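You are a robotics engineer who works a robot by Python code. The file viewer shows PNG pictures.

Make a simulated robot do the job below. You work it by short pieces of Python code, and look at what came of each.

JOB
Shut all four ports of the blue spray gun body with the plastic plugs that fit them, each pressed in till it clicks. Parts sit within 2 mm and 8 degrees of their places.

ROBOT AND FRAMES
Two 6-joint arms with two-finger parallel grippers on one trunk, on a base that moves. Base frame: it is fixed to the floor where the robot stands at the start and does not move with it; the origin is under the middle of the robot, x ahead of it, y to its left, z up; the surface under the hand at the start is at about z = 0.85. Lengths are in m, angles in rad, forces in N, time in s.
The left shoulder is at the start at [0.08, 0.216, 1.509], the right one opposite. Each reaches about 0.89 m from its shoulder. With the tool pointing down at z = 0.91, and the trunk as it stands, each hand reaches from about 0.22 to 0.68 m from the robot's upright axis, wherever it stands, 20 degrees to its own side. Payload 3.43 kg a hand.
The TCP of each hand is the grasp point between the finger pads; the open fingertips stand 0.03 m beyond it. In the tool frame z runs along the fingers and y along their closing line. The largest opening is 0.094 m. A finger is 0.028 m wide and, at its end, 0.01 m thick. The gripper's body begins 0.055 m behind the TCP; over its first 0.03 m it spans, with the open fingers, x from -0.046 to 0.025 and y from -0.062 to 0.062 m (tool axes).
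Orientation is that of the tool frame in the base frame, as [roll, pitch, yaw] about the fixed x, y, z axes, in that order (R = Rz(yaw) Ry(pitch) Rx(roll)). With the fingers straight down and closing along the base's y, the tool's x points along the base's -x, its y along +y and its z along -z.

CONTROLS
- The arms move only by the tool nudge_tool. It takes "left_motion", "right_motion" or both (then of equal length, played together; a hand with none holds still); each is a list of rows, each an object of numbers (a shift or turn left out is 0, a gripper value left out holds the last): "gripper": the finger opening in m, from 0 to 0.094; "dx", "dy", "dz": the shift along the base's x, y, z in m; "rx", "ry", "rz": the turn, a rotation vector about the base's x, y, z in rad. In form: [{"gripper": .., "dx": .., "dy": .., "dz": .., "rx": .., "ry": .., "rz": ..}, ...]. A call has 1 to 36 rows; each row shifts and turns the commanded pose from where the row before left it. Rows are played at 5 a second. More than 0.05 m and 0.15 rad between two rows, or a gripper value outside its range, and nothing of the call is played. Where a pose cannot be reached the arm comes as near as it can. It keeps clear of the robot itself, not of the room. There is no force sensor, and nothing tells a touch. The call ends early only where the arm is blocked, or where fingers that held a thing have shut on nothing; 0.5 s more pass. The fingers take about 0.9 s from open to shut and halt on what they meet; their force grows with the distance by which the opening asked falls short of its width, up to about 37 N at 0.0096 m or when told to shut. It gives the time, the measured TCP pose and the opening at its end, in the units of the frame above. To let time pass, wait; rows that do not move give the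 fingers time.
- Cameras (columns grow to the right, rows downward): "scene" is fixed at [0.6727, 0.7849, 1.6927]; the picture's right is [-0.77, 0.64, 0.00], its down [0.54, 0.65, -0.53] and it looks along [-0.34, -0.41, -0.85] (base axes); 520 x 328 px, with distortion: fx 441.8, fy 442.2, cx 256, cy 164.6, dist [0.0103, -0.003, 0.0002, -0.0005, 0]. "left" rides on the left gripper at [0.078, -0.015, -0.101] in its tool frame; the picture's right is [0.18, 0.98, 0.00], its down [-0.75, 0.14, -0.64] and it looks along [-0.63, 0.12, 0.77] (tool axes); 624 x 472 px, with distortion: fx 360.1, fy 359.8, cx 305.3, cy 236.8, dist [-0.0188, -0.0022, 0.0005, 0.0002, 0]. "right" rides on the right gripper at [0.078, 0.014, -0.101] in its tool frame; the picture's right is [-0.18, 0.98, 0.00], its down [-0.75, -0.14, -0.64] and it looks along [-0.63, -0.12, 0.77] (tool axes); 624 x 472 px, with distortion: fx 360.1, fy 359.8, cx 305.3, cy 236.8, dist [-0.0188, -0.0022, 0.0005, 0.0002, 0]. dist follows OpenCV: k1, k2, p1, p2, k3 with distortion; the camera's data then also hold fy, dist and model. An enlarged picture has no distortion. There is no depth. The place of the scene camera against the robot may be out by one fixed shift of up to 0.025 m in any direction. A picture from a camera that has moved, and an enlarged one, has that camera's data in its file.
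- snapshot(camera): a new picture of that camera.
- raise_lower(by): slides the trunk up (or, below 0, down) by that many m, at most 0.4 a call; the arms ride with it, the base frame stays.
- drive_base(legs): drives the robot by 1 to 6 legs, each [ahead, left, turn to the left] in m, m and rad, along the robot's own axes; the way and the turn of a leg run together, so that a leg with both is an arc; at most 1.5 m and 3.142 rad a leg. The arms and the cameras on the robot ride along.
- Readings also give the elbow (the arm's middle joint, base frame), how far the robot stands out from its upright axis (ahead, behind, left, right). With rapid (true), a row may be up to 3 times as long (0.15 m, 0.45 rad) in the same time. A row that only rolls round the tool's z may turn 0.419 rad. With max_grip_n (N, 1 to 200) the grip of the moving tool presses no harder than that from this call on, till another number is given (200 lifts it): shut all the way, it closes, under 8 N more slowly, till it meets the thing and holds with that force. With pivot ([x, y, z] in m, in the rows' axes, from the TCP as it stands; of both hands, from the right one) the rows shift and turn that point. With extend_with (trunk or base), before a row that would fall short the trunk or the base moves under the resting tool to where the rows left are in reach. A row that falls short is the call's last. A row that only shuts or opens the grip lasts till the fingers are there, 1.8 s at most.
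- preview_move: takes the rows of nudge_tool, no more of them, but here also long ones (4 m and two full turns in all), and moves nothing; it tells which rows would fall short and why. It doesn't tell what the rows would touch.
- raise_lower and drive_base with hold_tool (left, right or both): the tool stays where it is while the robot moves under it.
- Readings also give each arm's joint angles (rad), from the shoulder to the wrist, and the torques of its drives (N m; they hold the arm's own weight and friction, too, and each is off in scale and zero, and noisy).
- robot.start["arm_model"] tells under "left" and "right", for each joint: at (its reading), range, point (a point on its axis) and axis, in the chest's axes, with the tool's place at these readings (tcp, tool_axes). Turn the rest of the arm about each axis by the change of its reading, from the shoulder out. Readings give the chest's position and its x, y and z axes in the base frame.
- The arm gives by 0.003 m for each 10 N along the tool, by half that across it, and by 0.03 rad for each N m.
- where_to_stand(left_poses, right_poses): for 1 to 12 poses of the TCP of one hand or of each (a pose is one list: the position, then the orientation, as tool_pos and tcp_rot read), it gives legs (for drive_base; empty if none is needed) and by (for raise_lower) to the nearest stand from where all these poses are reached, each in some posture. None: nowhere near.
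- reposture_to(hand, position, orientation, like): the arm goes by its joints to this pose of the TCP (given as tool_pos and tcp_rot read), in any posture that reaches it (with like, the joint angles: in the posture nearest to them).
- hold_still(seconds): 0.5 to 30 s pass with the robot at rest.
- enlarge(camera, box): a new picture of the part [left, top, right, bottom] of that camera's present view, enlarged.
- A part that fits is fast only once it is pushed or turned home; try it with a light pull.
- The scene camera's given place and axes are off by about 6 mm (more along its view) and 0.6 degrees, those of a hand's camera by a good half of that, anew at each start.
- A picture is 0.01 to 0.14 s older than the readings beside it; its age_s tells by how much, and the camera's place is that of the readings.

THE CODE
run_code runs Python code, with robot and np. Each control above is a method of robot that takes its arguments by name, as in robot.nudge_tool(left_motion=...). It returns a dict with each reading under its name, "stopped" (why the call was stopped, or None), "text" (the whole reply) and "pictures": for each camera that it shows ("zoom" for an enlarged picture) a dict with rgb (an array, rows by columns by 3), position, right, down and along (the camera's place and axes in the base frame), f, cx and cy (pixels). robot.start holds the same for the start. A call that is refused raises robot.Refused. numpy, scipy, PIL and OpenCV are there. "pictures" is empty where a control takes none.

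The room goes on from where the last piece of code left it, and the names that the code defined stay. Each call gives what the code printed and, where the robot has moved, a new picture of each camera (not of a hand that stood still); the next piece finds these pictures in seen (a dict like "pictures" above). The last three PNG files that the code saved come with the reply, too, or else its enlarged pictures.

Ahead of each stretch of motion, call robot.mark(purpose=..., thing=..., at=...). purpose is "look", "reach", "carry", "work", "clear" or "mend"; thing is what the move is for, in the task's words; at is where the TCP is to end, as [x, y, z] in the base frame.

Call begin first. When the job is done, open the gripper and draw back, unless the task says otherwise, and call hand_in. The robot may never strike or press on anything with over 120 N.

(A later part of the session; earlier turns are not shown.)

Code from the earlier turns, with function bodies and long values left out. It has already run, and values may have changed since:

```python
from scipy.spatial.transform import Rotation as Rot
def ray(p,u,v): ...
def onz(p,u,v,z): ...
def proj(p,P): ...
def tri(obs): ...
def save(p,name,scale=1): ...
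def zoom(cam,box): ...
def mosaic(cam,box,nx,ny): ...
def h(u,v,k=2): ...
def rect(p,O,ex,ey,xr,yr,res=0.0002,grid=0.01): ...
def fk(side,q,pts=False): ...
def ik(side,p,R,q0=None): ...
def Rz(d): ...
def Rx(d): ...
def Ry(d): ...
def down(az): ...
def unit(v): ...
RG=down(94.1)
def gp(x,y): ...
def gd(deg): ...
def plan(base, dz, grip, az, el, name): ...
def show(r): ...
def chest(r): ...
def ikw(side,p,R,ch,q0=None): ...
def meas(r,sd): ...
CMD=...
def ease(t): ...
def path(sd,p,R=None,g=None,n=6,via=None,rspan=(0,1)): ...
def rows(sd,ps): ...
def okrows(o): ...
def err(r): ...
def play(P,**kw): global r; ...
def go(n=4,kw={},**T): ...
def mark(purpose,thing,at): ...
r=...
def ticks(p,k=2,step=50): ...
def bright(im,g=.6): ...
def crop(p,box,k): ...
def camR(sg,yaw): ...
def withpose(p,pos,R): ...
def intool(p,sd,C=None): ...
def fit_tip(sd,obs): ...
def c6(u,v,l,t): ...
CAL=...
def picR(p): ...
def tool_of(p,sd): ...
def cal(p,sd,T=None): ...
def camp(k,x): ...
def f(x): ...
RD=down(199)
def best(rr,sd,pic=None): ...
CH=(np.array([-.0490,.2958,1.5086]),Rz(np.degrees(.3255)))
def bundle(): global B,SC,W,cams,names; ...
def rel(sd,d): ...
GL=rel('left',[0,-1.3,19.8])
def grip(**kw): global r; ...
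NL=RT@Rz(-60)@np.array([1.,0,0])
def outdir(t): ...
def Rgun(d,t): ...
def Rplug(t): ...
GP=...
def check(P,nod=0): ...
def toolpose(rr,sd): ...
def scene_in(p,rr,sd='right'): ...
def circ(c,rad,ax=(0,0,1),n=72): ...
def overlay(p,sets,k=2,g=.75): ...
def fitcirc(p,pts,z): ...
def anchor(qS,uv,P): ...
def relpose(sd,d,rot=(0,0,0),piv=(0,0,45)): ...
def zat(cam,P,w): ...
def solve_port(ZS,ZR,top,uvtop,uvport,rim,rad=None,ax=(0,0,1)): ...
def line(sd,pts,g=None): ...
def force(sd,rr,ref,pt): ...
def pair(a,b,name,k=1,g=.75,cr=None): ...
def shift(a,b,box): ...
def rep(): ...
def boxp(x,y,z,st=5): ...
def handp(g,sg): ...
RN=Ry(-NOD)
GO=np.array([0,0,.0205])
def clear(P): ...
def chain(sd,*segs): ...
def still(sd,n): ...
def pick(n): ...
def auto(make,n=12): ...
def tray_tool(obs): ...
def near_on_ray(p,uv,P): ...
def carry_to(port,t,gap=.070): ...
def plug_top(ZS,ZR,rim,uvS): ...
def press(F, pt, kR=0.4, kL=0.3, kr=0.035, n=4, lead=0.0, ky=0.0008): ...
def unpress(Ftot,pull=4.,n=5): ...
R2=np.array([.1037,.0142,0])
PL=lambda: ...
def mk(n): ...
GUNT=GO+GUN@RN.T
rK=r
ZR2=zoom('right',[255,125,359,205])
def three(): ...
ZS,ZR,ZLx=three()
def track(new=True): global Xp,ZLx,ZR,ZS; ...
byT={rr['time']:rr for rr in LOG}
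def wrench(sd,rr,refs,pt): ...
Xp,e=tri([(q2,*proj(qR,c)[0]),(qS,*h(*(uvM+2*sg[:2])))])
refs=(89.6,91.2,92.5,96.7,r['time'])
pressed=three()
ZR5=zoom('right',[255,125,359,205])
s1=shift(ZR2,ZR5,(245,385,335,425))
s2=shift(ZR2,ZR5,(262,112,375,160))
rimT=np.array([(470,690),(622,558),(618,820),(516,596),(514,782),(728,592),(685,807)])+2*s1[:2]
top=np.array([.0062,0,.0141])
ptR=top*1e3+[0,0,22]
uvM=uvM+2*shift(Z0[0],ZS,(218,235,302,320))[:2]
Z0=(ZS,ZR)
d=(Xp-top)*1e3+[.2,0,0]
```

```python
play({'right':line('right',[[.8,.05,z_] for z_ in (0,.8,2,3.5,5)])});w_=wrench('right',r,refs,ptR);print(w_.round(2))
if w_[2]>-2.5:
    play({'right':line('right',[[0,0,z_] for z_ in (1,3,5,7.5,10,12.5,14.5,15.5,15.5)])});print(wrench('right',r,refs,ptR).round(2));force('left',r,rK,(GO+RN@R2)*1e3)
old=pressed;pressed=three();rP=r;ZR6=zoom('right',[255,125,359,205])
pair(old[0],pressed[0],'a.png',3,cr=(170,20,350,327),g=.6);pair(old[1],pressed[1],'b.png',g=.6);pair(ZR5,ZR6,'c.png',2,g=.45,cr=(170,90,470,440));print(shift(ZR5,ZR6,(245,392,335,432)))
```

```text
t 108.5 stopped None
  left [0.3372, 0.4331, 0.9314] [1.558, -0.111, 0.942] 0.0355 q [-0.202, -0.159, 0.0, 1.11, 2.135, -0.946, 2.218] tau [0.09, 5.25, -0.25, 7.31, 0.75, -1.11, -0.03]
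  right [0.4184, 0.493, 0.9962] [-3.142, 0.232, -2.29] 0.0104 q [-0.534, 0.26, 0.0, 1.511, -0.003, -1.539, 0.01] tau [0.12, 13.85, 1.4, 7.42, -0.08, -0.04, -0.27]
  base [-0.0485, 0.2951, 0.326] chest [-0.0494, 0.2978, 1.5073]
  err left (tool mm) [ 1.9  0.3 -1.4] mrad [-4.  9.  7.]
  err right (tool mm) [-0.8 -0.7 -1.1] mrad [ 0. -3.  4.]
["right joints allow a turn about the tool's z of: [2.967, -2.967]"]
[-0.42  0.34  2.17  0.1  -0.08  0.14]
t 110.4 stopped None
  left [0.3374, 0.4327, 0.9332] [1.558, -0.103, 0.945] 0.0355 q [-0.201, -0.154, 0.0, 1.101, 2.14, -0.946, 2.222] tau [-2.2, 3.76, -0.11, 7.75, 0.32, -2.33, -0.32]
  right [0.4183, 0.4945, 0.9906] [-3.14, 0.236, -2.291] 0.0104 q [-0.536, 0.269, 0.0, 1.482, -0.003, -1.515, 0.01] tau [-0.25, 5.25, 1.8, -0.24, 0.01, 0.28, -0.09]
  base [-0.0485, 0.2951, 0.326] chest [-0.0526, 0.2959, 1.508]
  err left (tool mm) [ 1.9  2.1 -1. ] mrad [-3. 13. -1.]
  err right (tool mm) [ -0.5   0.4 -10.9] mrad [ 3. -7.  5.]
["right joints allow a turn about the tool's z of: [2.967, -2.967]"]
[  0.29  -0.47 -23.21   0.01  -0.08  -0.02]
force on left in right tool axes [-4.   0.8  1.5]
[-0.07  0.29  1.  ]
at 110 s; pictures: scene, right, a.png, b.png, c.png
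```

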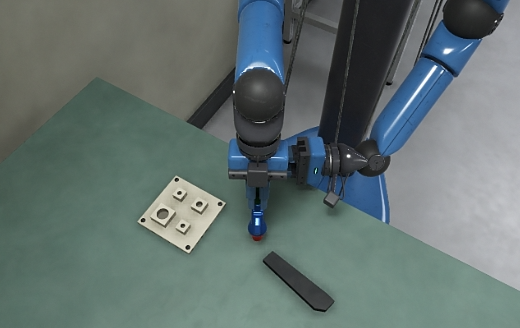

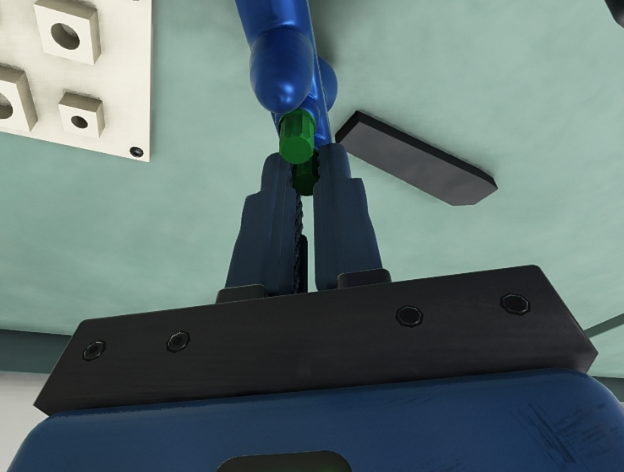

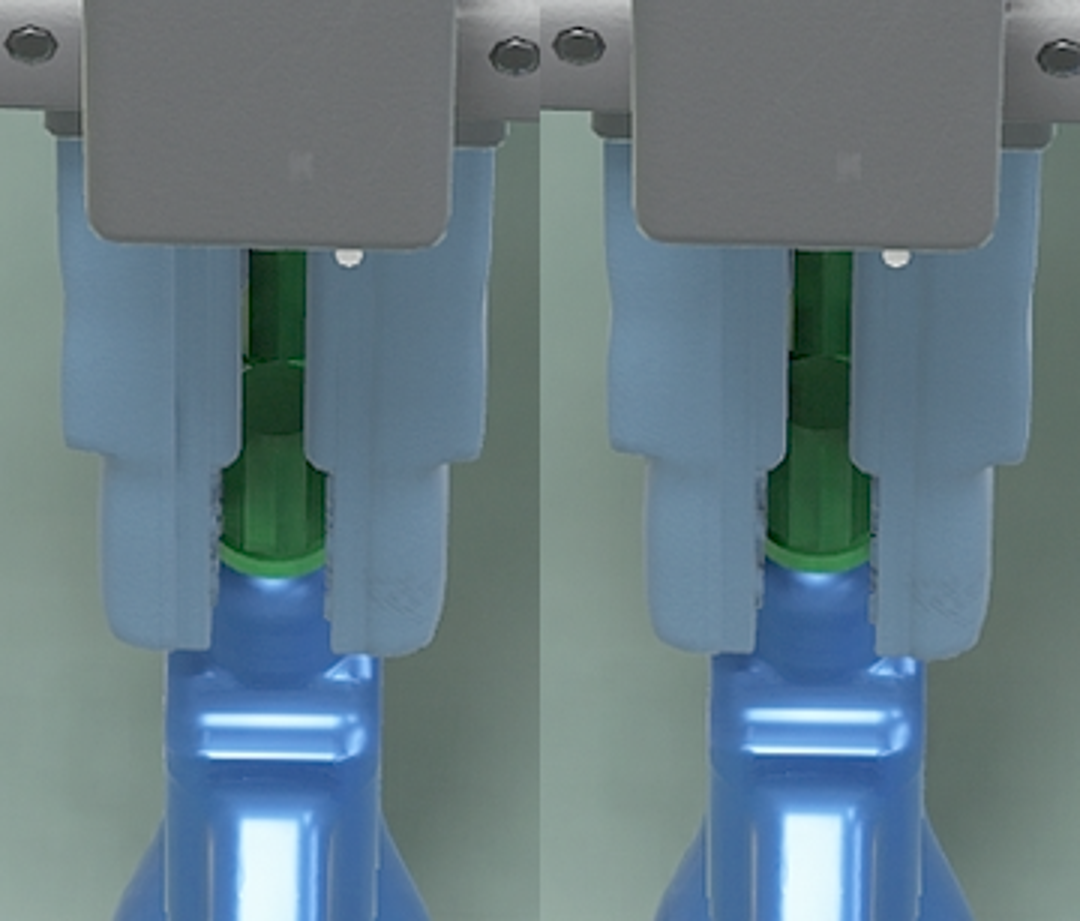

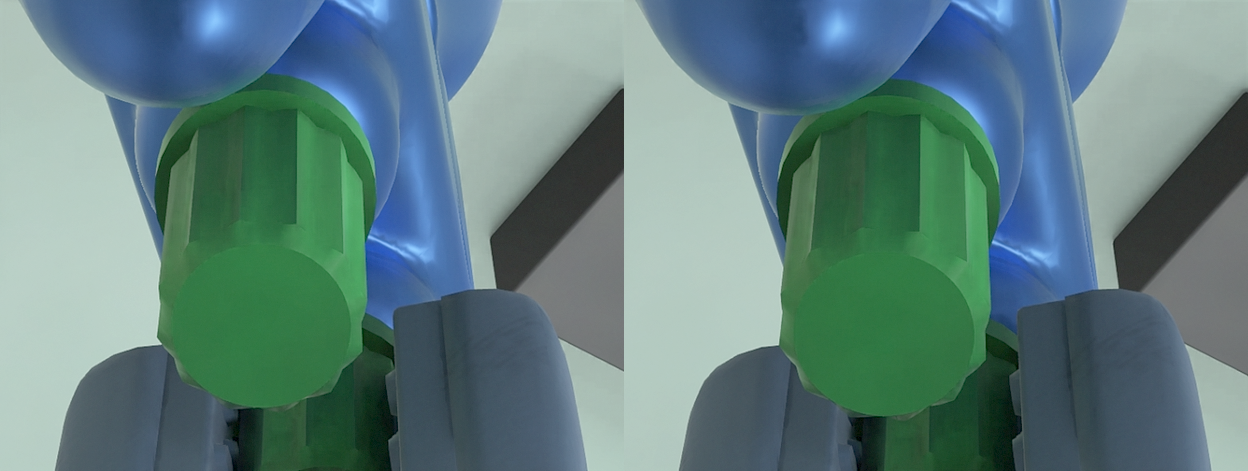

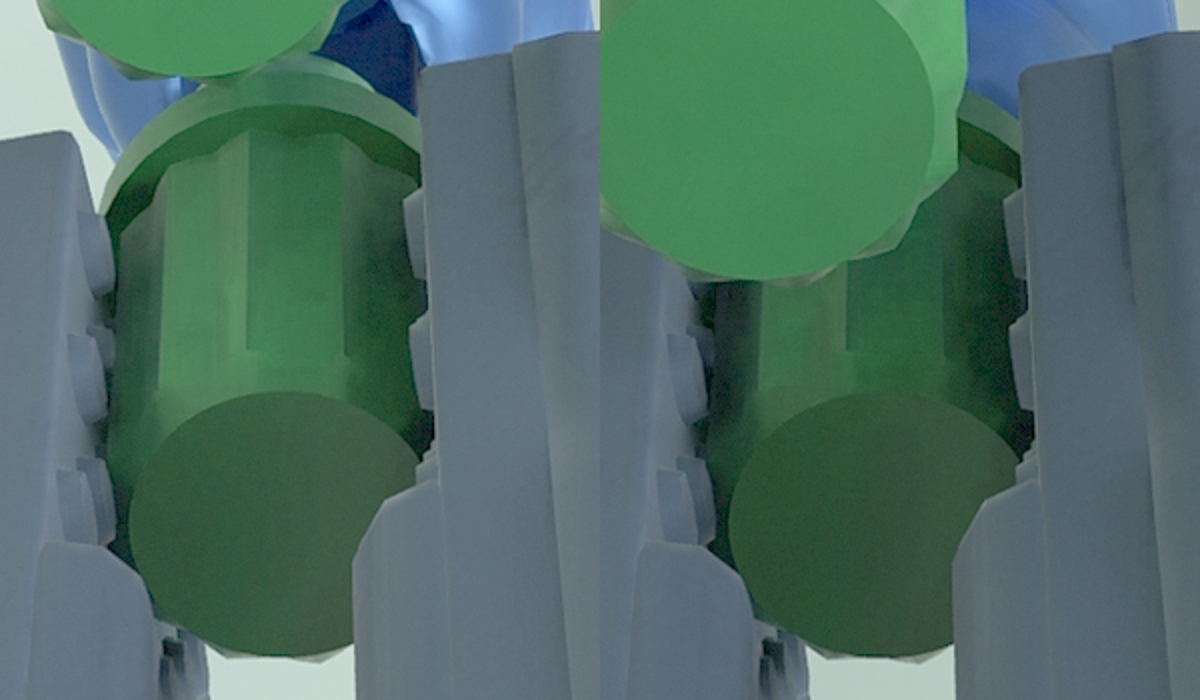

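```python
print(refs,ptR,wrench('right',r,refs,ptR).round(2))
mark('work','green plug in the last rear port: light pull test',rel('right',[0,0,-12.0]))
r=play({'right':line('right',[[0,0,-4],[0,0,-8],[0,0,-10.8],[0,0,-12.0]])})
print(wrench('right',r,refs,ptR).round(2))
T1=three()
print(shift(pressed[1],T1[1],(170,90,380,300)))
pair(pressed[1],T1[1],'a.png');pair(pressed[0],T1[0],'b.png');pair(pressed[2],T1[2],'c.png')
```

```text
(89.6, 91.2, 92.5, 96.7, 97.7) [ 6.2  0.  36.1] [  0.29  -0.47 -23.21   0.01  -0.08  -0.02]
t 111.6 stopped None
  left [0.3374, 0.4324, 0.9334] [1.558, -0.114, 0.942] 0.0355 q [-0.202, -0.161, 0.0, 1.114, 2.136, -0.944, 2.218] tau [0.49, 5.19, -0.2, 6.45, 0.72, -1.06, -0.01]
  right [0.4191, 0.4943, 0.9916] [-3.141, 0.232, -2.292] 0.0104 q [-0.536, 0.262, 0.0, 1.497, -0.003, -1.525, 0.01] tau [-0.3, 15.51, 0.71, 8.18, -0.13, 0.03, -0.04]
  base [-0.0485, 0.2952, 0.326] chest [-0.0495, 0.2969, 1.509]
  err left (tool mm) [ 1.7  2.3 -0.8] mrad [-4.  9. 10.]
  err right (tool mm) [-1.1 -0.4  0.2] mrad [ 2. -3.  5.]
["right joints allow a turn about the tool's z of: [2.967, -2.967]"]
[ 0.4  -0.28  4.83 -0.08 -0.17 -0.07]
[1.58 0.28 0.96]
at 112 s; pictures: scene, a.png, b.png, c.png
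```

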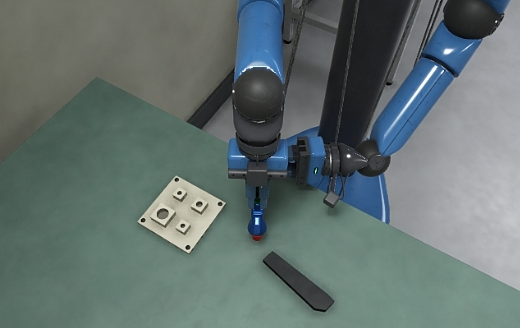

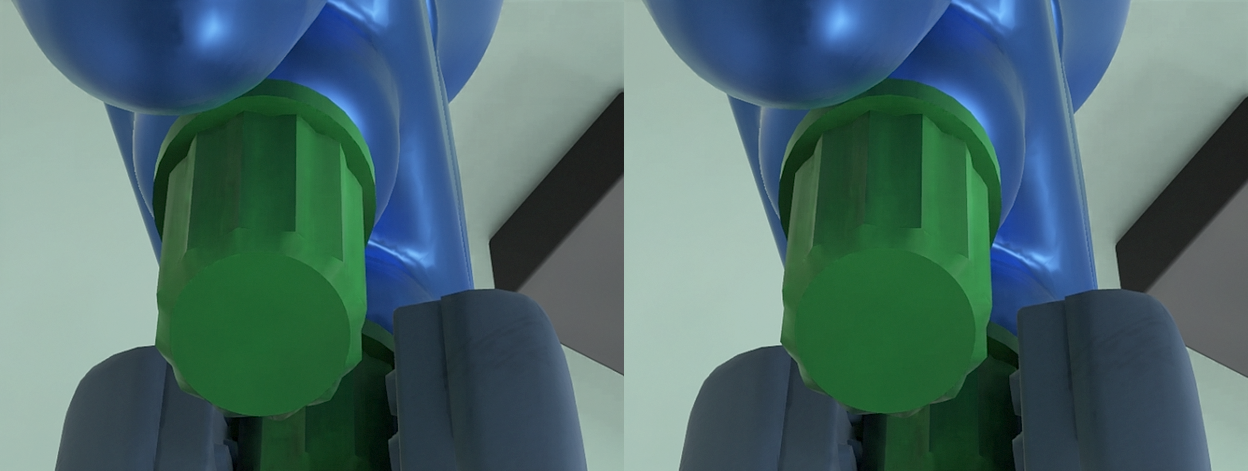

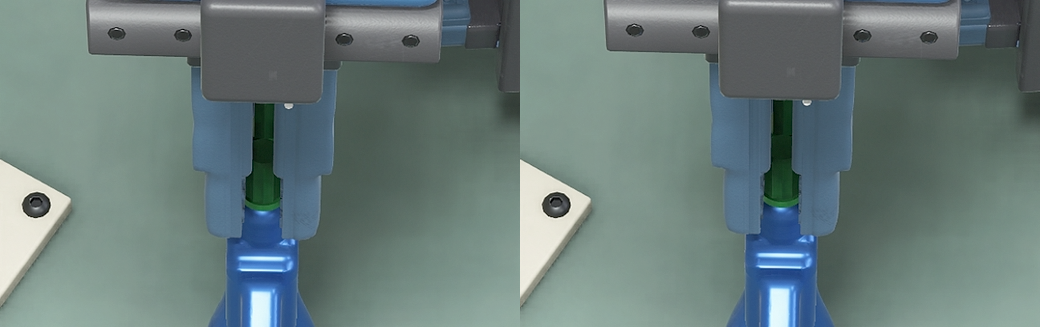

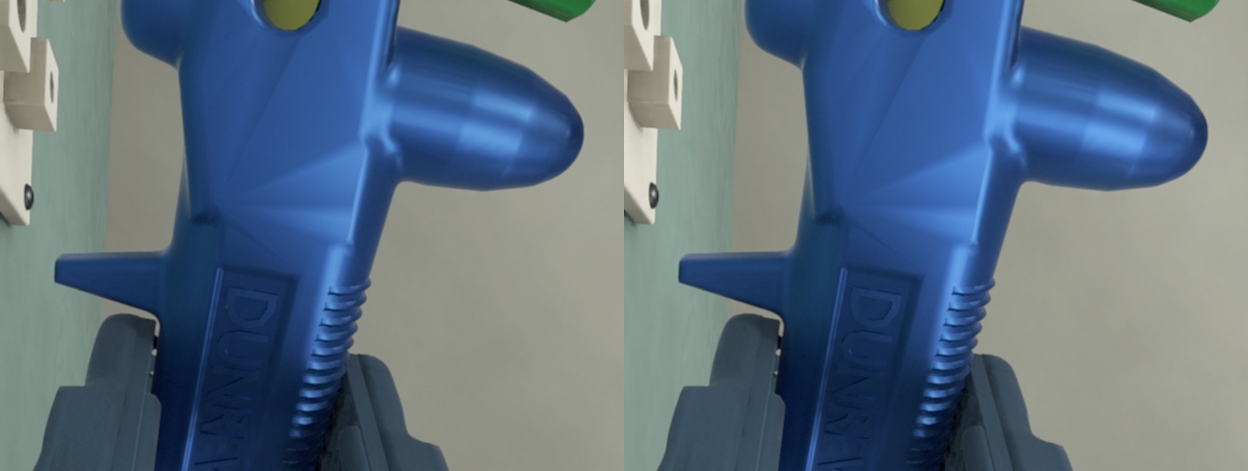

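```python
for t in sorted(byT):
    if t>70:
        rr=byT[t]
        try:
            print(t,rr['right_tool_pos'],wrench('right',rr,refs,ptR).round(1)[:3],rr['left_tool_pos'],rr['left_tcp_rot'],rr['left_joint torques'],rr['right_gripper_width'])
        except Exception as e: print(t,e)
```

```text
70.7 [0.4352, 0.5089, 1.0905] [-0.1 -0.  -0.6] [0.3938, 0.4969, 0.9722] [1.528, -0.439, 0.951] [-0.15, 8.69, 0.1, 8.35, 1.28, -1.13, -0.27] 0.0106
72.2 [0.4397, 0.5215, 1.0665] [ 1.2 -0.1 -1.8] [0.3937, 0.4969, 0.9723] [1.528, -0.439, 0.951] [-0.19, 8.59, -0.15, 8.16, 1.29, -1.15, -0.28] 0.0106
73.0 [0.4421, 0.5215, 1.0669] [0.6 0.5 0.9] [0.3937, 0.4969, 0.9723] [1.528, -0.439, 0.951] [-0.11, 8.16, -0.04, 8.39, 1.29, -1.14, -0.25] 0.0106
74.1 [0.4458, 0.5215, 1.0629] [ 1.4  0.4 -2.4] [0.394, 0.497, 0.9723] [1.527, -0.436, 0.949] [-0.2, 8.13, -0.02, 7.97, 1.21, -1.26, -0.33] 0.0106
75.1 [0.4456, 0.5224, 1.0591] [ 0.7  1.1 -1.1] [0.3937, 0.4967, 0.972] [1.529, -0.436, 0.949] [0.37, 8.81, -0.29, 8.43, 1.46, -1.16, -0.3] 0.0106
76.8 [0.4464, 0.5244, 1.0552] [  1.9   1.5 -10.6] [0.3933, 0.4971, 0.972] [1.534, -0.43, 0.944] [-1.81, 9.48, -0.45, 11.23, 1.74, -3.41, -1.18] 0.0106
77.4 [0.4481, 0.5253, 1.055] [  4.2   0.9 -14.2] [0.3941, 0.4967, 0.9728] [1.533, -0.433, 0.947] [-2.75, 9.27, 0.13, 11.4, 1.5, -4.06, -1.42] 0.0106
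78.1 [0.4485, 0.5269, 1.054] [  3.1   1.1 -16.5] [0.3932, 0.4967, 0.9714] [1.533, -0.439, 0.948] [-2.87, 9.67, -0.21, 12.43, 1.88, -4.11, -1.43] 0.0106
79.7 [0.4462, 0.5248, 1.0574] [-0.3 -0.9  0.2] [0.3927, 0.4952, 0.9741] [1.53, -0.432, 0.95] [0.02, 8.29, -0.2, 8.25, 1.38, -1.22, -0.43] 0.0106
80.4 [0.4457, 0.5224, 1.0609] [-1.2  0.7  5.8] [0.3933, 0.4944, 0.9753] [1.525, -0.445, 0.948] [0.87, 8.34, 0.24, 7.04, 1.03, -0.21, -0.08] 0.0106
81.1 [0.446, 0.5219, 1.0606] [ 0.9 -0.  -0.3] [0.394, 0.4962, 0.9723] [1.533, -0.438, 0.948] [-0.1, 8.49, -0.09, 8.27, 1.28, -1.13, -0.24] 0.0284
84.8 [0.5052, 0.3418, 0.9311] [-0.4 -0.2  1.7] [0.3365, 0.4318, 0.9391] [1.563, -0.11, 0.942] [-0.31, 5.23, -0.19, 7.73, 0.9, -1.45, -0.27] 0.0284
86.1 [0.5072, 0.3433, 0.9069] [-0.3  1.1  2. ] [0.3387, 0.4324, 0.9348] [1.561, -0.104, 0.942] [-0.35, 5.17, 0.0, 7.89, 0.86, -1.4, -0.23] 0.0225
86.8 [0.507, 0.3428, 0.9064] [-0.3  0.1  1.9] [0.3384, 0.4324, 0.9346] [1.561, -0.104, 0.942] [-0.18, 5.64, -0.05, 8.05, 0.9, -1.53, -0.24] 0.0105
89.6 [0.415, 0.4874, 1.0313] [-0.2  0.3 -0.2] [0.3373, 0.4319, 0.9332] [1.558, -0.111, 0.941] [0.34, 4.82, 0.06, 6.64, 0.83, -1.07, -0.03] 0.0105
91.2 [0.4166, 0.4912, 1.0026] [ 0.3  0.8 -1.4] [0.3372, 0.4319, 0.9331] [1.558, -0.113, 0.941] [0.03, 5.18, -0.38, 6.68, 0.81, -1.21, -0.09] 0.0105
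92.5 [0.4182, 0.4929, 0.9967] [-0.4 -1.5 -0.9] [0.337, 0.432, 0.933] [1.556, -0.113, 0.941] [-0.2, 4.68, -0.13, 7.2, 0.88, -0.92, 0.0] 0.0104
93.8 [0.4189, 0.4916, 0.9928] [ 1.6  0.6 -9.3] [0.3373, 0.4321, 0.9333] [1.557, -0.108, 0.942] [-0.8, 4.53, -0.28, 6.86, 0.44, -1.6, -0.17] 0.0104
94.4 [0.419, 0.4921, 0.9927] [  1.6  -0.7 -14.5] [0.3375, 0.4324, 0.9335] [1.556, -0.105, 0.944] [-1.64, 3.76, -0.22, 6.71, 0.24, -2.14, -0.29] 0.0104
95.0 [0.4192, 0.4921, 0.9927] [  2.6   1.6 -20.3] [0.3378, 0.434, 0.9333] [1.557, -0.105, 0.944] [-1.8, 3.77, -0.49, 6.55, 0.06, -2.26, -0.28] 0.0104
96.7 [0.4162, 0.4921, 0.9988] [ 0.2 -0.5  0. ] [0.3372, 0.4318, 0.9323] [1.557, -0.11, 0.943] [-0.38, 4.8, -0.08, 7.36, 0.79, -1.04, -0.09] 0.0104
97.7 [0.4165, 0.491, 1.0027] [0.1 0.8 2.4] [0.3373, 0.4318, 0.9323] [1.558, -0.112, 0.94] [-0.24, 5.41, -0.05, 7.02, 0.82, -1.3, -0.1] 0.0104
at 112 s; pictures: none, as the robot has not moved
```

```python
rT1=r
mark('work','green plug in the last rear port: light pull test',rel('right',[0,0,-1.5]))
r=play({'right':line('right',[[0,0,-1.5]])})
print(wrench('right',r,refs,ptR).round(2))
T2=three()
print(shift(pressed[1],T2[1],(170,90,380,300)))
pair(pressed[1],T2[1],'a.png');pair(pressed[0],T2[0],'b.png');pair(pressed[2],T2[2],'c.png')
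```

```text
t 112.1 stopped None
  left [0.3375, 0.4323, 0.9335] [1.556, -0.113, 0.941] 0.0355 q [-0.202, -0.159, 0.0, 1.112, 2.135, -0.946, 2.215] tau [0.67, 5.01, 0.01, 5.95, 0.65, -0.82, 0.12]
  right [0.4192, 0.494, 0.9921] [3.141, 0.233, -2.293] 0.0104 q [-0.534, 0.26, 0.0, 1.501, -0.003, -1.527, 0.01] tau [0.26, 14.31, 1.34, 8.69, -0.21, 0.06, -0.2]
  base [-0.0485, 0.2951, 0.326] chest [-0.0495, 0.2969, 1.5091]
  err left (tool mm) [ 1.7  2.4 -0.7] mrad [-6.  8.  9.]
  err right (tool mm) [-1.1 -0.7  1.2] mrad [ 1. -4.  6.]
["right joints allow a turn about the tool's z of: [2.967, -2.967]"]
[-0.74  0.67  4.89  0.05  0.1   0.08]
[ 1.97 -0.09  0.97]
at 112 s; pictures: scene, a.png, b.png, c.png
```

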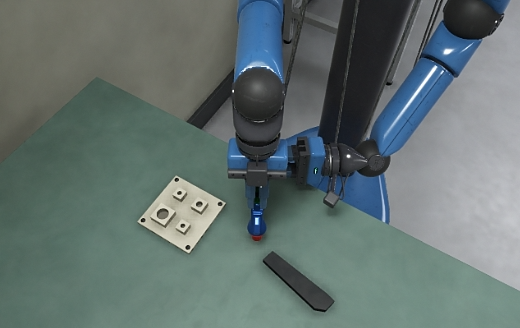

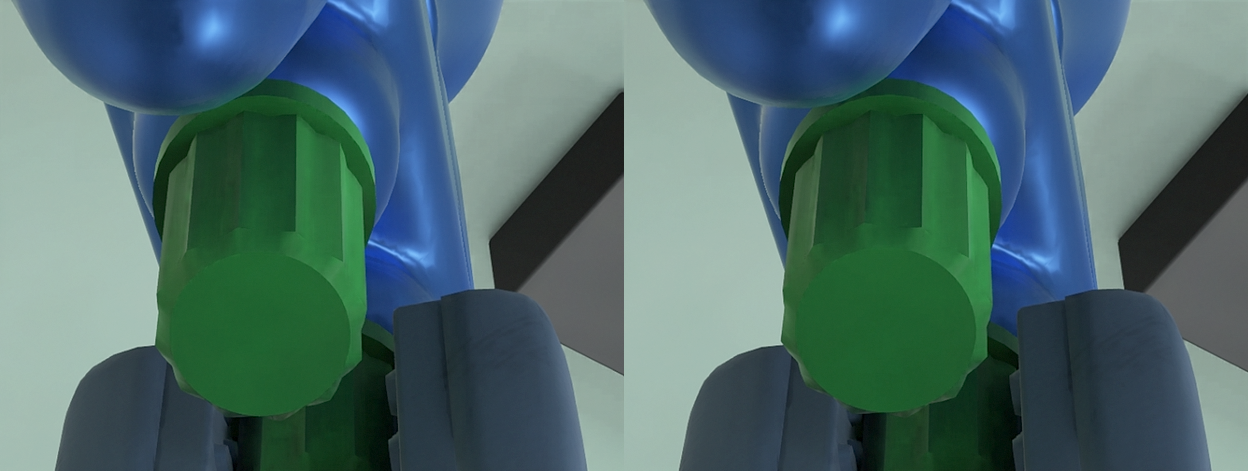

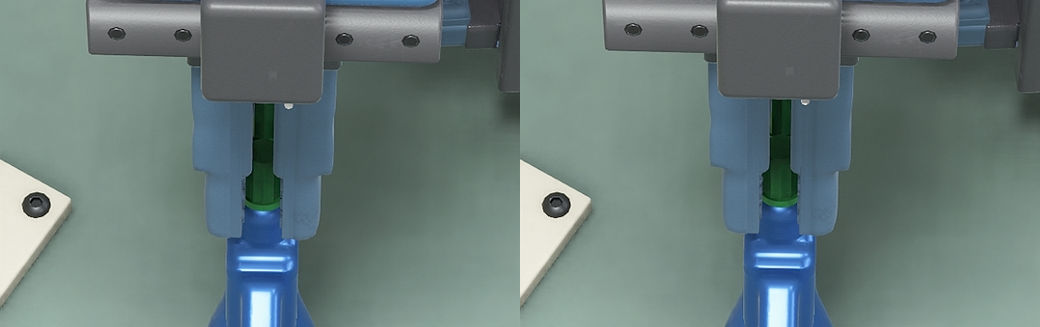

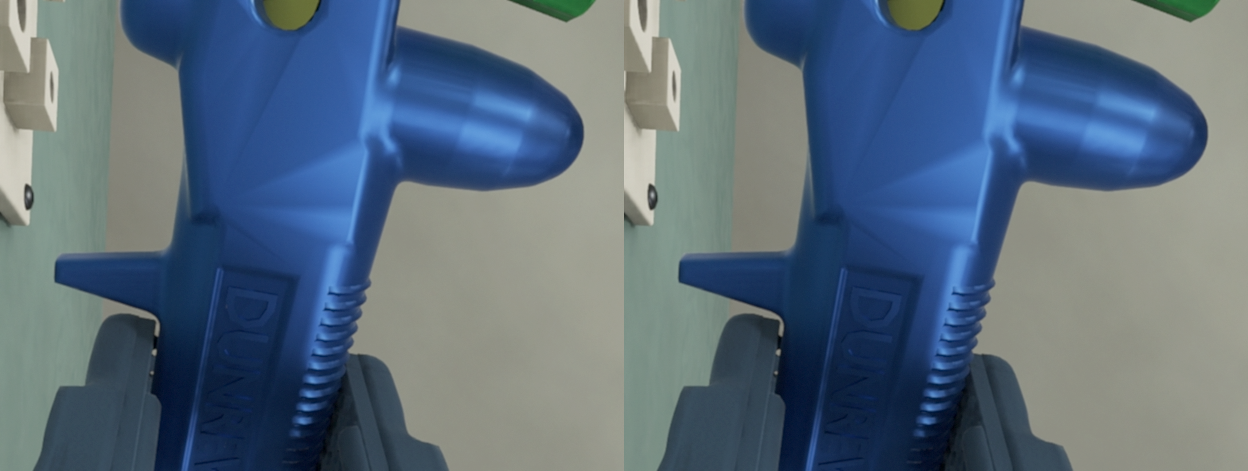

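```python
rT2=r
mark('work','green plug in the last rear port: light pull test',rel('right',[0,0,-1.8]))
r=play({'right':line('right',[[0,0,-1.8]])})
print(wrench('right',r,refs,ptR).round(2))
T3=three()
print(shift(pressed[1],T3[1],(170,90,380,300)),shift(pressed[0],T3[0],(218,245,302,315)))
pair(pressed[1],T3[1],'a.png');pair(pressed[0],T3[0],'b.png');pair(pressed[2],T3[2],'c.png')
```

```text
t 112.6 stopped None
  left [0.3372, 0.4329, 0.9327] [1.555, -0.121, 0.938] 0.0355 q [-0.202, -0.159, 0.0, 1.112, 2.133, -0.949, 2.21] tau [1.04, 4.62, -0.39, 5.91, 0.81, -0.25, 0.31]
  right [0.419, 0.491, 0.9931] [3.141, 0.237, -2.292] 0.0104 q [-0.534, 0.257, 0.0, 1.51, -0.003, -1.527, 0.009] tau [-0.18, 13.53, 1.11, 9.11, -0.19, -0.33, -0.02]
  base [-0.0485, 0.2951, 0.326] chest [-0.0493, 0.297, 1.5091]
  err left (tool mm) [ 1.9  1.6 -1.3] mrad [-7.  5. 17.]
  err right (tool mm) [ 1.  -2.5  1.5] mrad [ 1. -8.  5.]
["right joints allow a turn about the tool's z of: [2.967, -2.967]"]
[-2.83 -0.02  7.14 -0.08  0.21 -0.09]
[ 3.17 -0.58  0.95] [-4.34 -6.5   0.98]
at 113 s; pictures: scene, a.png, b.png, c.png
```

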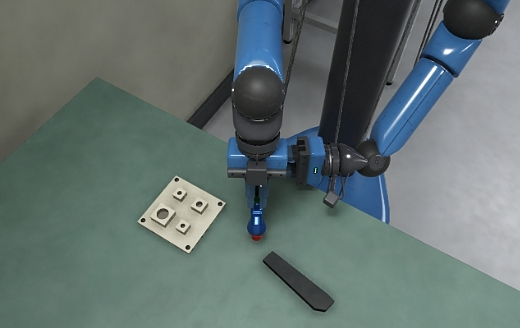

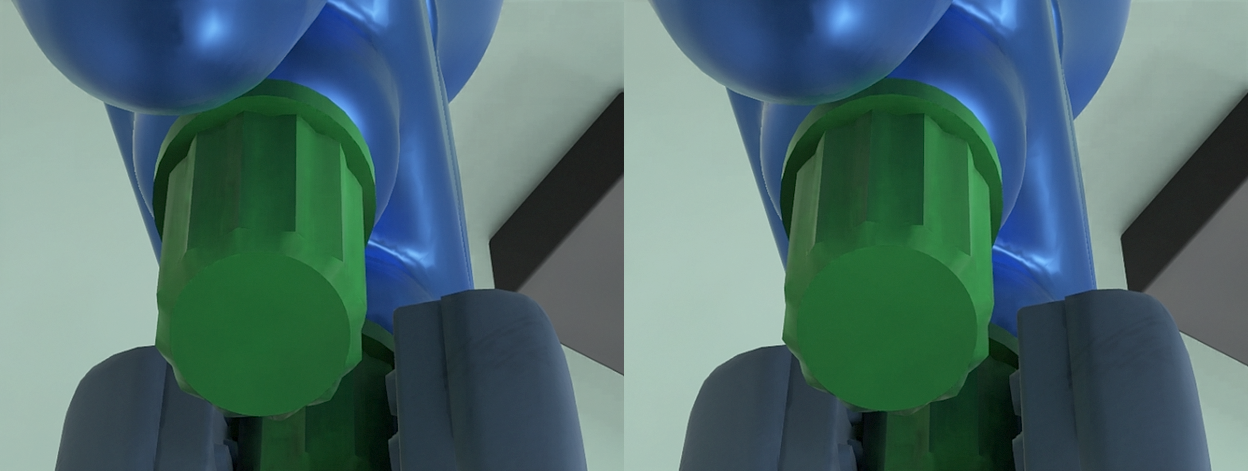

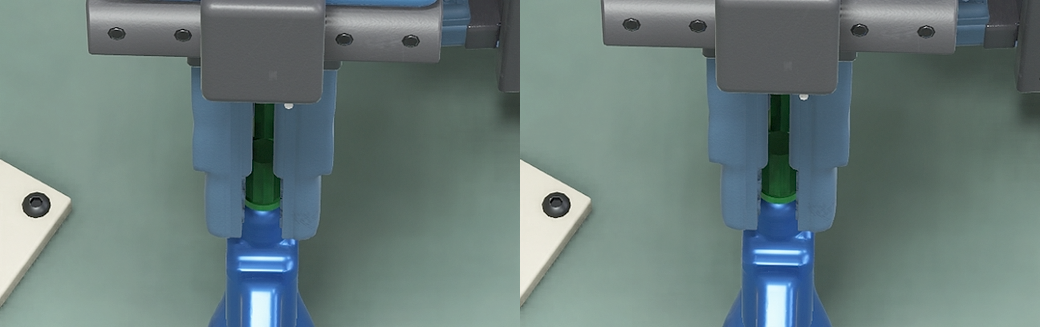

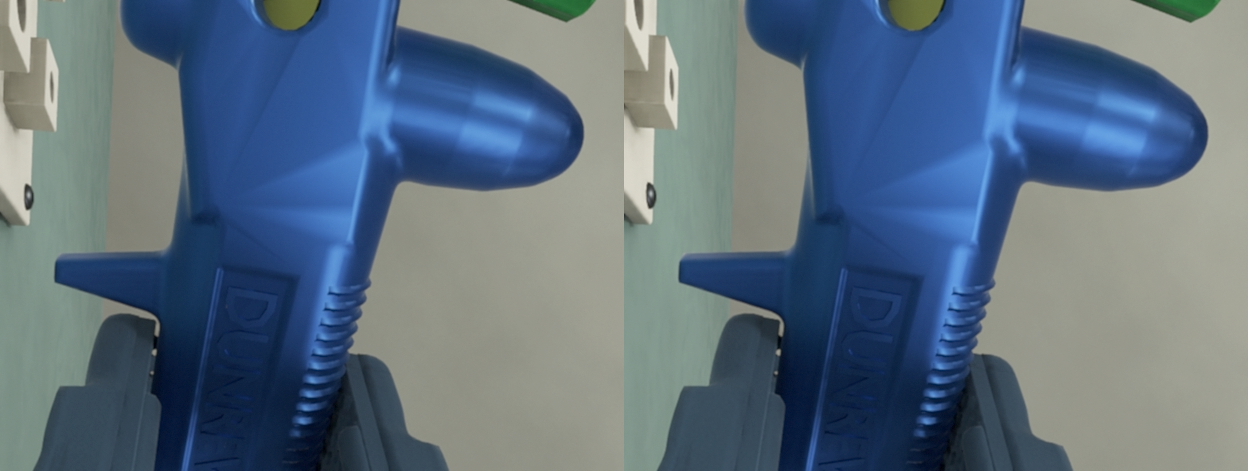

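```python
print(CH)
am=robot.start['arm_model']['left'];print({k:(v if k in('tcp','tool_axes') else v) for k,v in am.items()} if isinstance(am,dict) else am)
print(GL,RG,NL,GP.shape,GP.min(0),GP.max(0),GUNT.shape,GUNT.min(0),GUNT.max(0))
for t in sorted(byT)[:14]:
    rr=byT[t];print(t,rr['left_tool_pos'],rr['left_tcp_rot'],rr['left_joint angles'],rr['left_gripper_width'],rr['robot x, y, heading'] if 'robot x, y, heading' in rr else '')
```

```text
(array([-0.049 ,  0.2958,  1.5086]), array([[ 0.9475, -0.3198,  0.    ],
       [ 0.3198,  0.9475,  0.    ],
       [ 0.    ,  0.    ,  1.    ]]))
{'at': [0.78662, 0.10751, 0.0, 1.74533, -0.00052, -1.85232, -0.78767], 'range': [[-1.8675, 1.8675], [-1.15192, 2.16421], [0.0, 0.0], [0.03491, 2.56563], [-2.86234, 2.86234], [-2.00713, 2.00713], [-3.00197, 3.00197]], 'point': [[0.0797, 0.2155, 0.1021], [0.0797, 0.2155, 0.0002], [0.088, 0.2237, -0.1078], [0.1332, 0.2691, -0.3561], [0.2094, 0.3455, -0.3633], [0.3559, 0.4923, -0.3032], [0.3559, 0.4924, -0.3732]], 'axis': [[-0.0002, -0.0001, 1.0], [0.708, -0.7063, 0.0001], [0.0, 0.0, 0.0], [0.708, -0.7063, 0.0001], [-0.6783, -0.6799, -0.2786], [0.708, -0.7062, -0.0004], [-0.0004, -0.0009, 1.0]], 'slides': [False, False, False, False, False, False, False], 'tcp': [0.356, 0.4925, -0.5082], 'tool_axes': [[-1.0, 0.0009, -0.0004], [0.0009, 1.0, 0.0009], [0.0004, 0.0009, -1.0]]}
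[0.4449 0.5828 0.8962] [[-0.0715  0.9974  0.    ]
 [ 0.9974  0.0715  0.    ]
 [ 0.      0.     -1.    ]] [ 0.7547 -0.6561  0.    ] (10, 3) [-0.039 -0.08  -0.115] [0.143 0.046 0.04 ] (5584, 3) [-0.0587 -0.094   0.0051] [0.1432 0.046  0.0483]
1.8 [0.3573, 0.4942, 0.9991] [3.138, -0.001, -3.138] [0.689, 0.068, 0.0, 1.794, -0.005, -1.859, -0.716] 0.0942 [0.0011, 0.0222, 0.031]
4.8 [0.4518, 0.5869, 0.9556] [-3.141, -0.004, 1.645] [0.707, 0.454, 0.0, 1.114, -0.003, -1.566, -2.231] 0.0701 [0.0011, 0.0221, 0.031]
11.0 [0.4556, 0.5787, 0.956] [3.139, -0.006, 1.642] [-0.222, 0.424, 0.0, 1.161, -0.005, -1.583, -1.604] 0.0701 [-0.0485, 0.2951, 0.326]
13.0 [0.4481, 0.5834, 0.9152] [3.139, -0.006, 1.642] [-0.211, 0.419, 0.0, 1.042, -0.005, -1.461, -1.614] 0.06 [-0.0485, 0.2951, 0.326]
14.1 [0.4451, 0.5841, 0.8957] [3.141, -0.006, 1.642] [-0.209, 0.433, 0.0, 0.955, -0.005, -1.389, -1.614] 0.05 [-0.0485, 0.2951, 0.326]
15.2 [0.4446, 0.5845, 0.8958] [3.141, -0.006, 1.64] [-0.211, 0.433, 0.0, 0.956, -0.005, -1.388, -1.613] 0.0357 [-0.0485, 0.2951, 0.326]
16.8 [0.4467, 0.5855, 0.904] [3.139, -0.004, 1.64] [-0.209, 0.424, 0.0, 0.995, -0.003, -1.417, -1.616] 0.0357 [-0.0485, 0.2951, 0.326]
18.0 [0.4453, 0.5846, 0.9186] [3.139, -0.004, 1.64] [-0.209, 0.408, 0.0, 1.066, -0.003, -1.475, -1.616] 0.0357 [-0.0485, 0.2951, 0.326]
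23.8 [0.4061, 0.5105, 1.0302] [1.735, 1.038, 1.048] [0.04, -0.093, 0.0, 1.473, 1.59, -1.025, -2.272] 0.0357 [-0.0485, 0.2951, 0.326]
26.0 [0.4062, 0.5104, 1.0303] [1.735, 1.038, 1.048] [0.04, -0.093, 0.0, 1.473, 1.59, -1.025, -2.272] 0.0357 [-0.0485, 0.2951, 0.326]
28.3 [0.4065, 0.5124, 1.0299] [1.744, 1.039, 1.06] [0.04, -0.093, 0.0, 1.47, 1.587, -1.019, -2.269] 0.0357 [-0.0485, 0.2951, 0.326]
29.3 [0.4072, 0.5124, 1.0271] [1.751, 1.04, 1.068] [0.04, -0.091, 0.0, 1.466, 1.585, -1.016, -2.269] 0.0357 [-0.0485, 0.2951, 0.326]
30.9 [0.4055, 0.5103, 1.0304] [1.733, 1.041, 1.04] [0.042, -0.087, 0.0, 1.464, 1.593, -1.031, -2.272] 0.0357 [-0.0485, 0.2951, 0.326]
34.1 [0.4084, 0.5136, 1.0259] [1.759, 1.044, 1.077] [0.044, -0.087, 0.0, 1.463, 1.581, -1.019, -2.264] 0.0357 [-0.0485, 0.2951, 0.326]
at 113 s; pictures: none, as the robot has not moved
```

```python
PARK=np.array([.515,.315,1.03])
def mkR(n):
    return {'right':chain('right',
        lambda:line('right',[[0,0,4.0]]),
        lambda:[(CMD['right'][0],CMD['right'][1],.028)],
        lambda:path('right',PARK,RD,n=n,via=[rel('right',[0,0,-50]),rel('right',[0,0,-70]),rel('right',[0,0,-75]),rel('right',[0,0,-70])+NL*.06],rspan=(.45,1)))}
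PR=auto(mkR,13);print(check(PR));clear(PR)
p0,R0_,_=CMD['right']
print(np.round([R0_.T@(p-p0)*1e3 for p,R,g in PR['right']],1))
def fkw(sd,q):
    T,A=fk(sd,q);return CH[0]+CH[1]@T,CH[1]@Rot.from_matrix(A).as_matrix()
def flatpose(nod,dz,d=(0,0)):
    R=RG@Ry(nod);return GL+RG@GO-R@GO+[d[0],d[1],dz],R
pH,RH=flatpose(6.5,.03)
qa,_=ikw('left',CMD['left'][0],CMD['left'][1],CH,np.array(r['left_joint angles']))
qb,e=ikw('left',pH,RH,CH,np.array([-0.21,.42,0,1.1,0,-1.5,-1.6]));print(qa.round(2),qb.round(2),e,pH)
```

```text
n 13
right min [-0.54  0.25  0.    1.49 -0.   -1.87 -0.01] max [-0.12  0.32  0.    1.7   0.01 -1.53  0.11] end [-0.12  0.32  0.    1.55 -0.   -1.87  0.11] e 2.7118918120460708e-09
True
dist [  4.   6.   8.   8.  11.  23.  32.  38.  41.  42.  55.  85. 118. 144. 155.] 
low [0.848 0.848 0.848 0.848 0.848 0.848 0.848 0.848 0.848 0.848 0.848 0.848 0.848 0.848 0.848]
[[   0.    -0.     4. ]
 [   0.    -0.     4. ]
 [   0.    -0.    -0.1]
 [   0.    -0.   -10.8]
 [   0.    -0.1  -24.7]
 [   0.    -0.7  -38.7]
 [   0.2   -3.1  -50.6]
 [   1.    -9.6  -59. ]
 [   3.3  -23.1  -63.5]
 [   8.2  -45.7  -64.4]
 [  16.9  -77.3  -62.6]
 [  29.4 -114.8  -59. ]
 [  43.7 -151.7  -54.9]
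 [  55.7 -179.6  -51.6]
 [  60.7 -190.4  -50.3]]
[-0.2  -0.15  0.    1.1   2.12 -0.95  2.23] [-0.26  0.4   0.    1.09 -0.11 -1.5  -1.56] 1.6168199980564353e-08 [0.4451 0.5805 0.9261]
at 113 s; pictures: none, as the robot has not moved
```

```python
mark('clear','green plug in the last rear port',PARK)
r=play(PR)
A=zoom('scene',[205,165,315,255]);B=robot.snapshot(camera='left')['pictures']['left']
save(bright(A['rgb']),'a.png',2);save(bright(B['rgb']),'b.png',1.5)
```

```text
t 116.4 stopped None
  left [0.3373, 0.4325, 0.933] [1.559, -0.109, 0.94] 0.0355 q [-0.202, -0.159, 0.0, 1.11, 2.135, -0.946, 2.22] tau [0.42, 5.67, -0.11, 6.64, 0.72, -1.27, -0.07]
  right [0.5153, 0.3131, 1.0309] [3.14, 0.003, -2.819] 0.0283 q [-0.11, 0.316, 0.0, 1.557, -0.002, -1.869, 0.113] tau [-0.72, 14.16, 0.99, 7.62, -0.31, -0.12, -0.03]
  base [-0.0485, 0.2951, 0.326] chest [-0.0494, 0.297, 1.5091]
  err left (tool mm) [ 1.7  1.9 -0.9] mrad [-3.  7.  5.]
  err right (tool mm) [ 0.3 -1.9 -0.9] mrad [-2. -3.  9.]
["right joints allow a turn about the tool's z of: [2.793, -2.967]"]
at 116 s; pictures: scene, right, a.png, b.png
```

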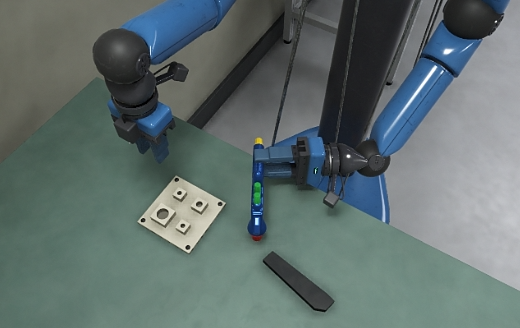

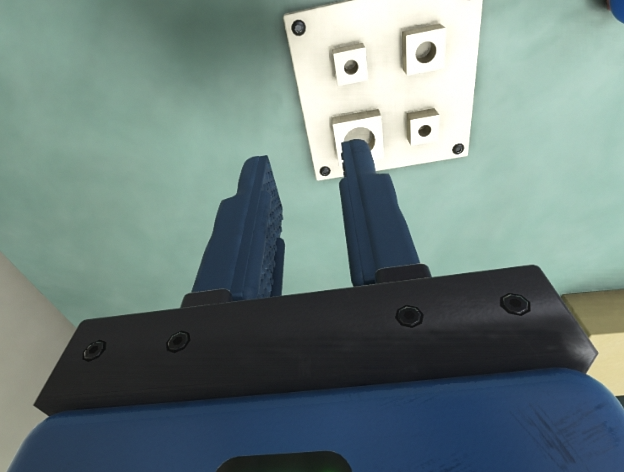

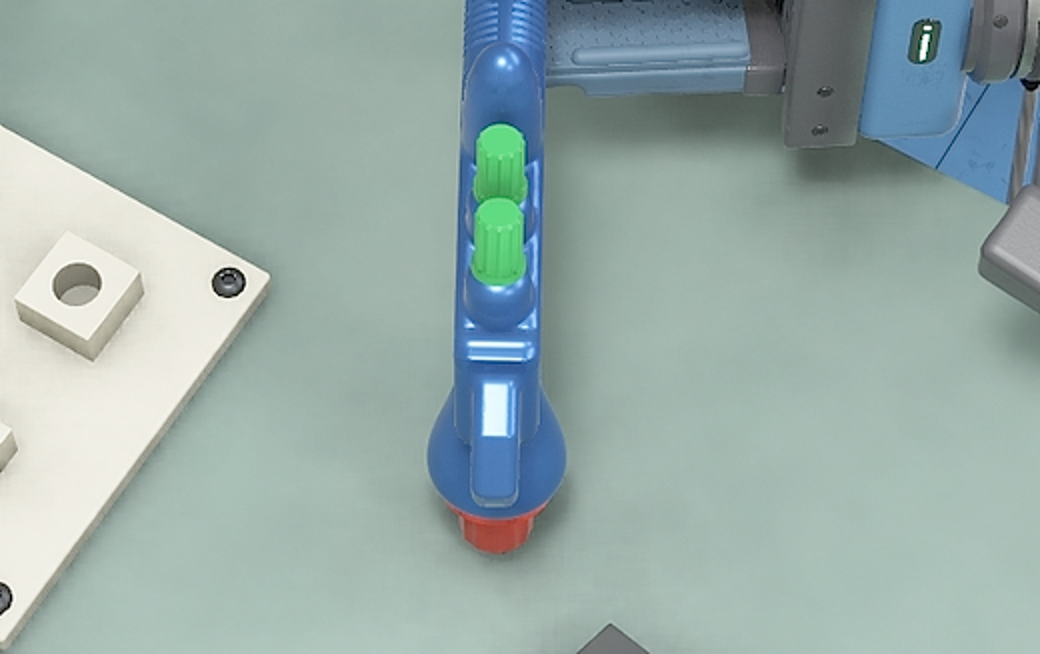

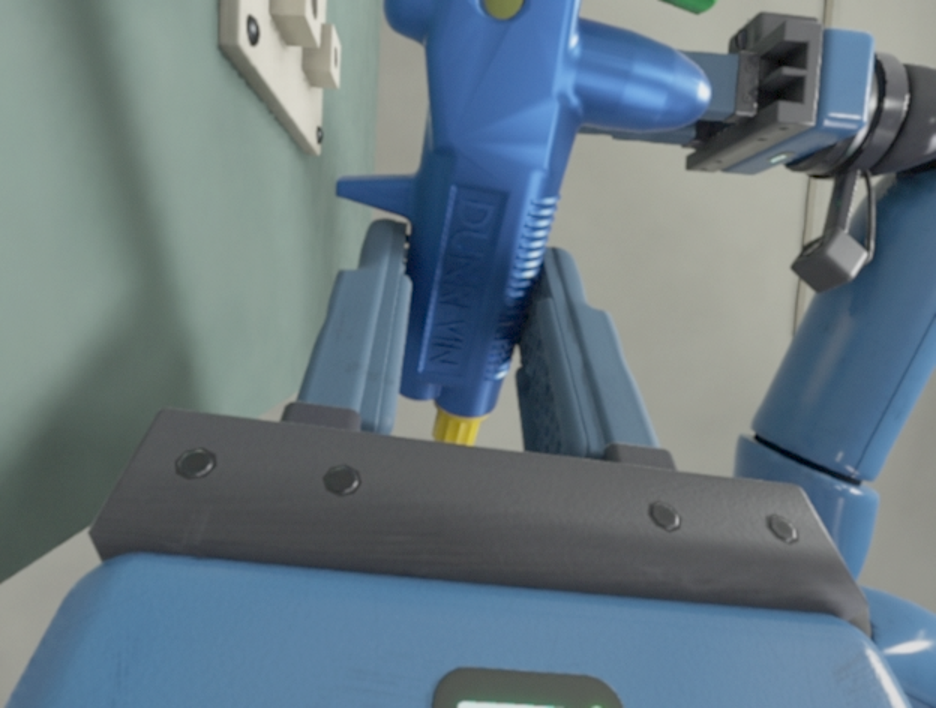

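```python
from scipy.interpolate import PchipInterpolator
pH,RH=flatpose(7.5,.022)
qb,e=ikw('left',pH,RH,CH,np.array([-0.21,.42,0,1.1,0,-1.5,-1.6]))
pA,RA=CMD['left'][0].copy(),CMD['left'][1].copy()
def bez(cps,t):
    c=[np.array(x,float) for x in cps]
    while len(c)>1:c=[a*(1-t)+b*t for a,b in zip(c,c[1:])]
    return c[0]
def back(s):
    u=np.clip((s-.3)/.7,0,1);u=u*u*(2-u)
    q=qa+(qb-qa)*u;q[6]=qa[6]+(qb[6]-qa[6])*s
    R=Rot.from_matrix(fkw('left',q)[1]).as_matrix()
    p=bez([pA,pA+[0,0,.06],[.38,.49,1.0],[.42,.55,1.05],pH+[0,0,.11],pH],s)
    return p,R
S=np.linspace(0,1,201);PP=[back(s) for s in S]
L=np.r_[0,np.cumsum([Rot.from_matrix(b[1]@a[1].T).magnitude() for a,b in zip(PP,PP[1:])])];print(L[-1],L[::20].round(2))
ALL=np.vstack([GUNT,handp(.036,-1)])
for s,(p,R) in list(zip(S,PP))[::10]:
    W=p+ALL@R.T;print(round(s,2),p.round(3),'x',R[:,0].round(2),'z',R[:,2].round(2),'low',W[:,2].min().round(3),'xy',W[:,:2].min(0).round(2),W[:,:2].max(0).round(2))
```

```text
5.468904786962468 [0.   0.38 0.75 1.13 1.58 2.15 2.82 3.54 4.24 4.9  5.47]
0.0 [0.337 0.431 0.931] x [0.59 0.8  0.1 ] z [ 0.8  -0.6   0.01] low 0.848 xy [0.1  0.37] [0.46 0.62]
0.05 [0.338 0.432 0.945] x [0.57 0.77 0.29] z [ 0.8  -0.6   0.01] low 0.871 xy [0.1  0.37] [0.46 0.63]
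0.1 [0.341 0.436 0.957] x [0.53 0.71 0.46] z [ 0.8  -0.6   0.01] low 0.879 xy [0.1  0.37] [0.47 0.64]
0.15 [0.345 0.442 0.967] x [0.46 0.63 0.62] z [ 0.8  -0.6   0.01] low 0.889 xy [0.1  0.38] [0.47 0.65]
0.2 [0.351 0.45  0.976] x [0.38 0.53 0.76] z [ 0.8  -0.6   0.01] low 0.9 xy [0.11 0.4 ] [0.47 0.66]
0.25 [0.357 0.459 0.985] x [0.29 0.41 0.87] z [ 0.8  -0.6   0.01] low 0.913 xy [0.12 0.41] [0.48 0.66]
0.3 [0.365 0.469 0.992] x [0.19 0.27 0.94] z [ 0.8  -0.6   0.01] low 0.927 xy [0.13 0.43] [0.47 0.67]
0.35 [0.372 0.48  0.999] x [0.08 0.1  0.99] z [ 0.79 -0.61  0.  ] low 0.939 xy [0.14 0.43] [0.47 0.68]
0.4 [0.38  0.492 1.005] x [-0.06 -0.09  0.99] z [ 0.76 -0.65 -0.01] low 0.945 xy [0.15 0.43] [0.46 0.7 ]
0.45 [0.389 0.503 1.01 ] x [-0.22 -0.28  0.93] z [ 0.71 -0.7  -0.05] low 0.948 xy [0.17 0.43] [0.46 0.73]
0.5 [0.397 0.515 1.014] x [-0.4  -0.45  0.8 ] z [ 0.64 -0.76 -0.1 ] low 0.946 xy [0.18 0.42] [0.45 0.75]
0.55 [0.405 0.526 1.016] x [-0.6  -0.54  0.59] z [ 0.55 -0.81 -0.18] low 0.95 xy [0.21 0.42] [0.47 0.77]
0.6 [0.412 0.536 1.017] x [-0.78 -0.53  0.34] z [ 0.45 -0.84 -0.28] low 0.961 xy [0.24 0.42] [0.48 0.78]
0.65 [0.419 0.546 1.015] x [-0.91 -0.41  0.07] z [ 0.35 -0.84 -0.41] low 0.964 xy [0.27 0.43] [0.49 0.79]
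0.7 [0.425 0.554 1.011] x [-0.97 -0.2  -0.16] z [ 0.25 -0.8  -0.55] low 0.944 xy [0.29 0.44] [0.49 0.79]
0.75 [0.431 0.562 1.005] x [-0.95  0.08 -0.31] z [ 0.17 -0.7  -0.69] low 0.929 xy [0.29 0.48] [0.49 0.78]
0.8 [0.436 0.568 0.995] x [-0.85  0.38 -0.37] z [ 0.1  -0.57 -0.82] low 0.913 xy [0.28 0.52] [0.5  0.77]
0.85 [0.44  0.573 0.981] x [-0.69  0.65 -0.32] z [ 0.05 -0.41 -0.91] low 0.901 xy [0.29 0.51] [0.51 0.74]
0.9 [0.443 0.577 0.964] x [-0.49  0.85 -0.2 ] z [ 0.02 -0.22 -0.97] low 0.895 xy [0.3  0.51] [0.52 0.7 ]
0.95 [0.445 0.579 0.943] x [-0.28  0.96 -0.04] z [-0.   -0.04 -1.  ] low 0.891 xy [0.32 0.52] [0.52 0.71]
1.0 [0.445 0.58  0.918] x [-0.07  0.99  0.13] z [-0.01  0.13 -0.99] low 0.884 xy [0.34 0.49] [0.51 0.73]
at 116 s; pictures: none, as the robot has not moved
```

```python
pH,RH=flatpose(7.5,.028)
qb,e=ikw('left',pH,RH,CH,np.array([-0.21,.42,0,1.1,0,-1.5,-1.6]))
PP=[back(s) for s in S]
L=np.r_[0,np.cumsum([Rot.from_matrix(b[1]@a[1].T).magnitude() for a,b in zip(PP,PP[1:])])]
def seg(s0,s1,up,dn,vmax=.145):
    l0,l1=np.interp([s0,s1],S,L);n=0
    while True:
        w=np.r_[up,np.ones(n),dn]
        if (l1-l0)/w.sum()<vmax:break
        n+=1
    ls=l0+(l1-l0)*np.cumsum(w)/w.sum()
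    return [(*back(np.interp(l,L,S)),None) for l in ls]
P1={'left':seg(0,.36,[.35,.7],[.6])};print(len(P1['left']));ok=check(P1);clear(P1);print(ok)
P2=seg(.36,1,[.6],[.8,.55,.25]);print(len(P2));clear({'left':P2})
pv=robot.preview_move(left_motion=rows('left',P1['left']));print(pv['text'])
if okrows(rows('left',P1['left'])):
    mark('carry','blue spray gun body, back onto its block',flatpose(7.5,0)[0])
    r=play(P1)
    A=zoom('scene',[200,170,360,310]);save(bright(A['rgb']),'a.png',2)
```

```text
11
left min [-0.19 -0.2   0.    1.17  1.8  -1.02  1.24] max [-0.01 -0.15  0.    1.37  2.09 -0.92  2.13] end [-0.01 -0.15  0.    1.37  1.8  -1.02  1.24] e 1.16134088247106e-08
low [0.871 0.89  0.917 0.943 0.95  0.952 0.954 0.956 0.959 0.961 0.963]
dist [150. 142. 132. 125. 120. 117. 116. 115. 115. 114. 112.] 
low [0.858 0.87  0.876 0.882 0.89  0.898 0.908 0.918 0.928 0.938 0.941]
True
30
dist [111. 109. 109. 104. 102. 101.  99. 101. 105. 108. 114. 121. 130. 142. 156. 163. 161. 159. 159. 161. 164. 168. 169. 171. 174. 172. 160. 141. 127.
 120.] 
low [0.944 0.946 0.949 0.948 0.947 0.947 0.949 0.951 0.956 0.961 0.967 0.972 0.965 0.957 0.949 0.943 0.937 0.931 0.925 0.918 0.912 0.908 0.905 0.903
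 0.9   0.898 0.896 0.895 0.892 0.89 ]
every row is in reach
t 119.2 stopped None
  left [0.375, 0.4837, 1.0024] [1.485, -1.484, 0.989] 0.0355 q [-0.009, -0.143, 0.0, 1.36, 1.806, -1.028, 1.236] tau [0.26, 6.45, -0.14, 8.79, 1.37, -0.91, -0.07]
  right [0.515, 0.3134, 1.0308] [-3.141, 0.004, -2.819] 0.0283 q [-0.112, 0.316, 0.0, 1.559, -0.002, -1.869, 0.113] tau [-0.27, 14.5, 0.87, 6.75, -0.31, -0.22, -0.09]
  base [-0.0485, 0.2951, 0.326] chest [-0.0493, 0.2969, 1.5091]
  err left (tool mm) [ 1.8 -1.3  0.1] mrad [-4.  6. -2.]
  err right (tool mm) [ 0.5 -1.5 -0.8] mrad [ 1. -4.  9.]
["left joints allow a turn about the tool's z of: [4.189, -1.745]"]
at 119 s; pictures: scene, left, a.png
```

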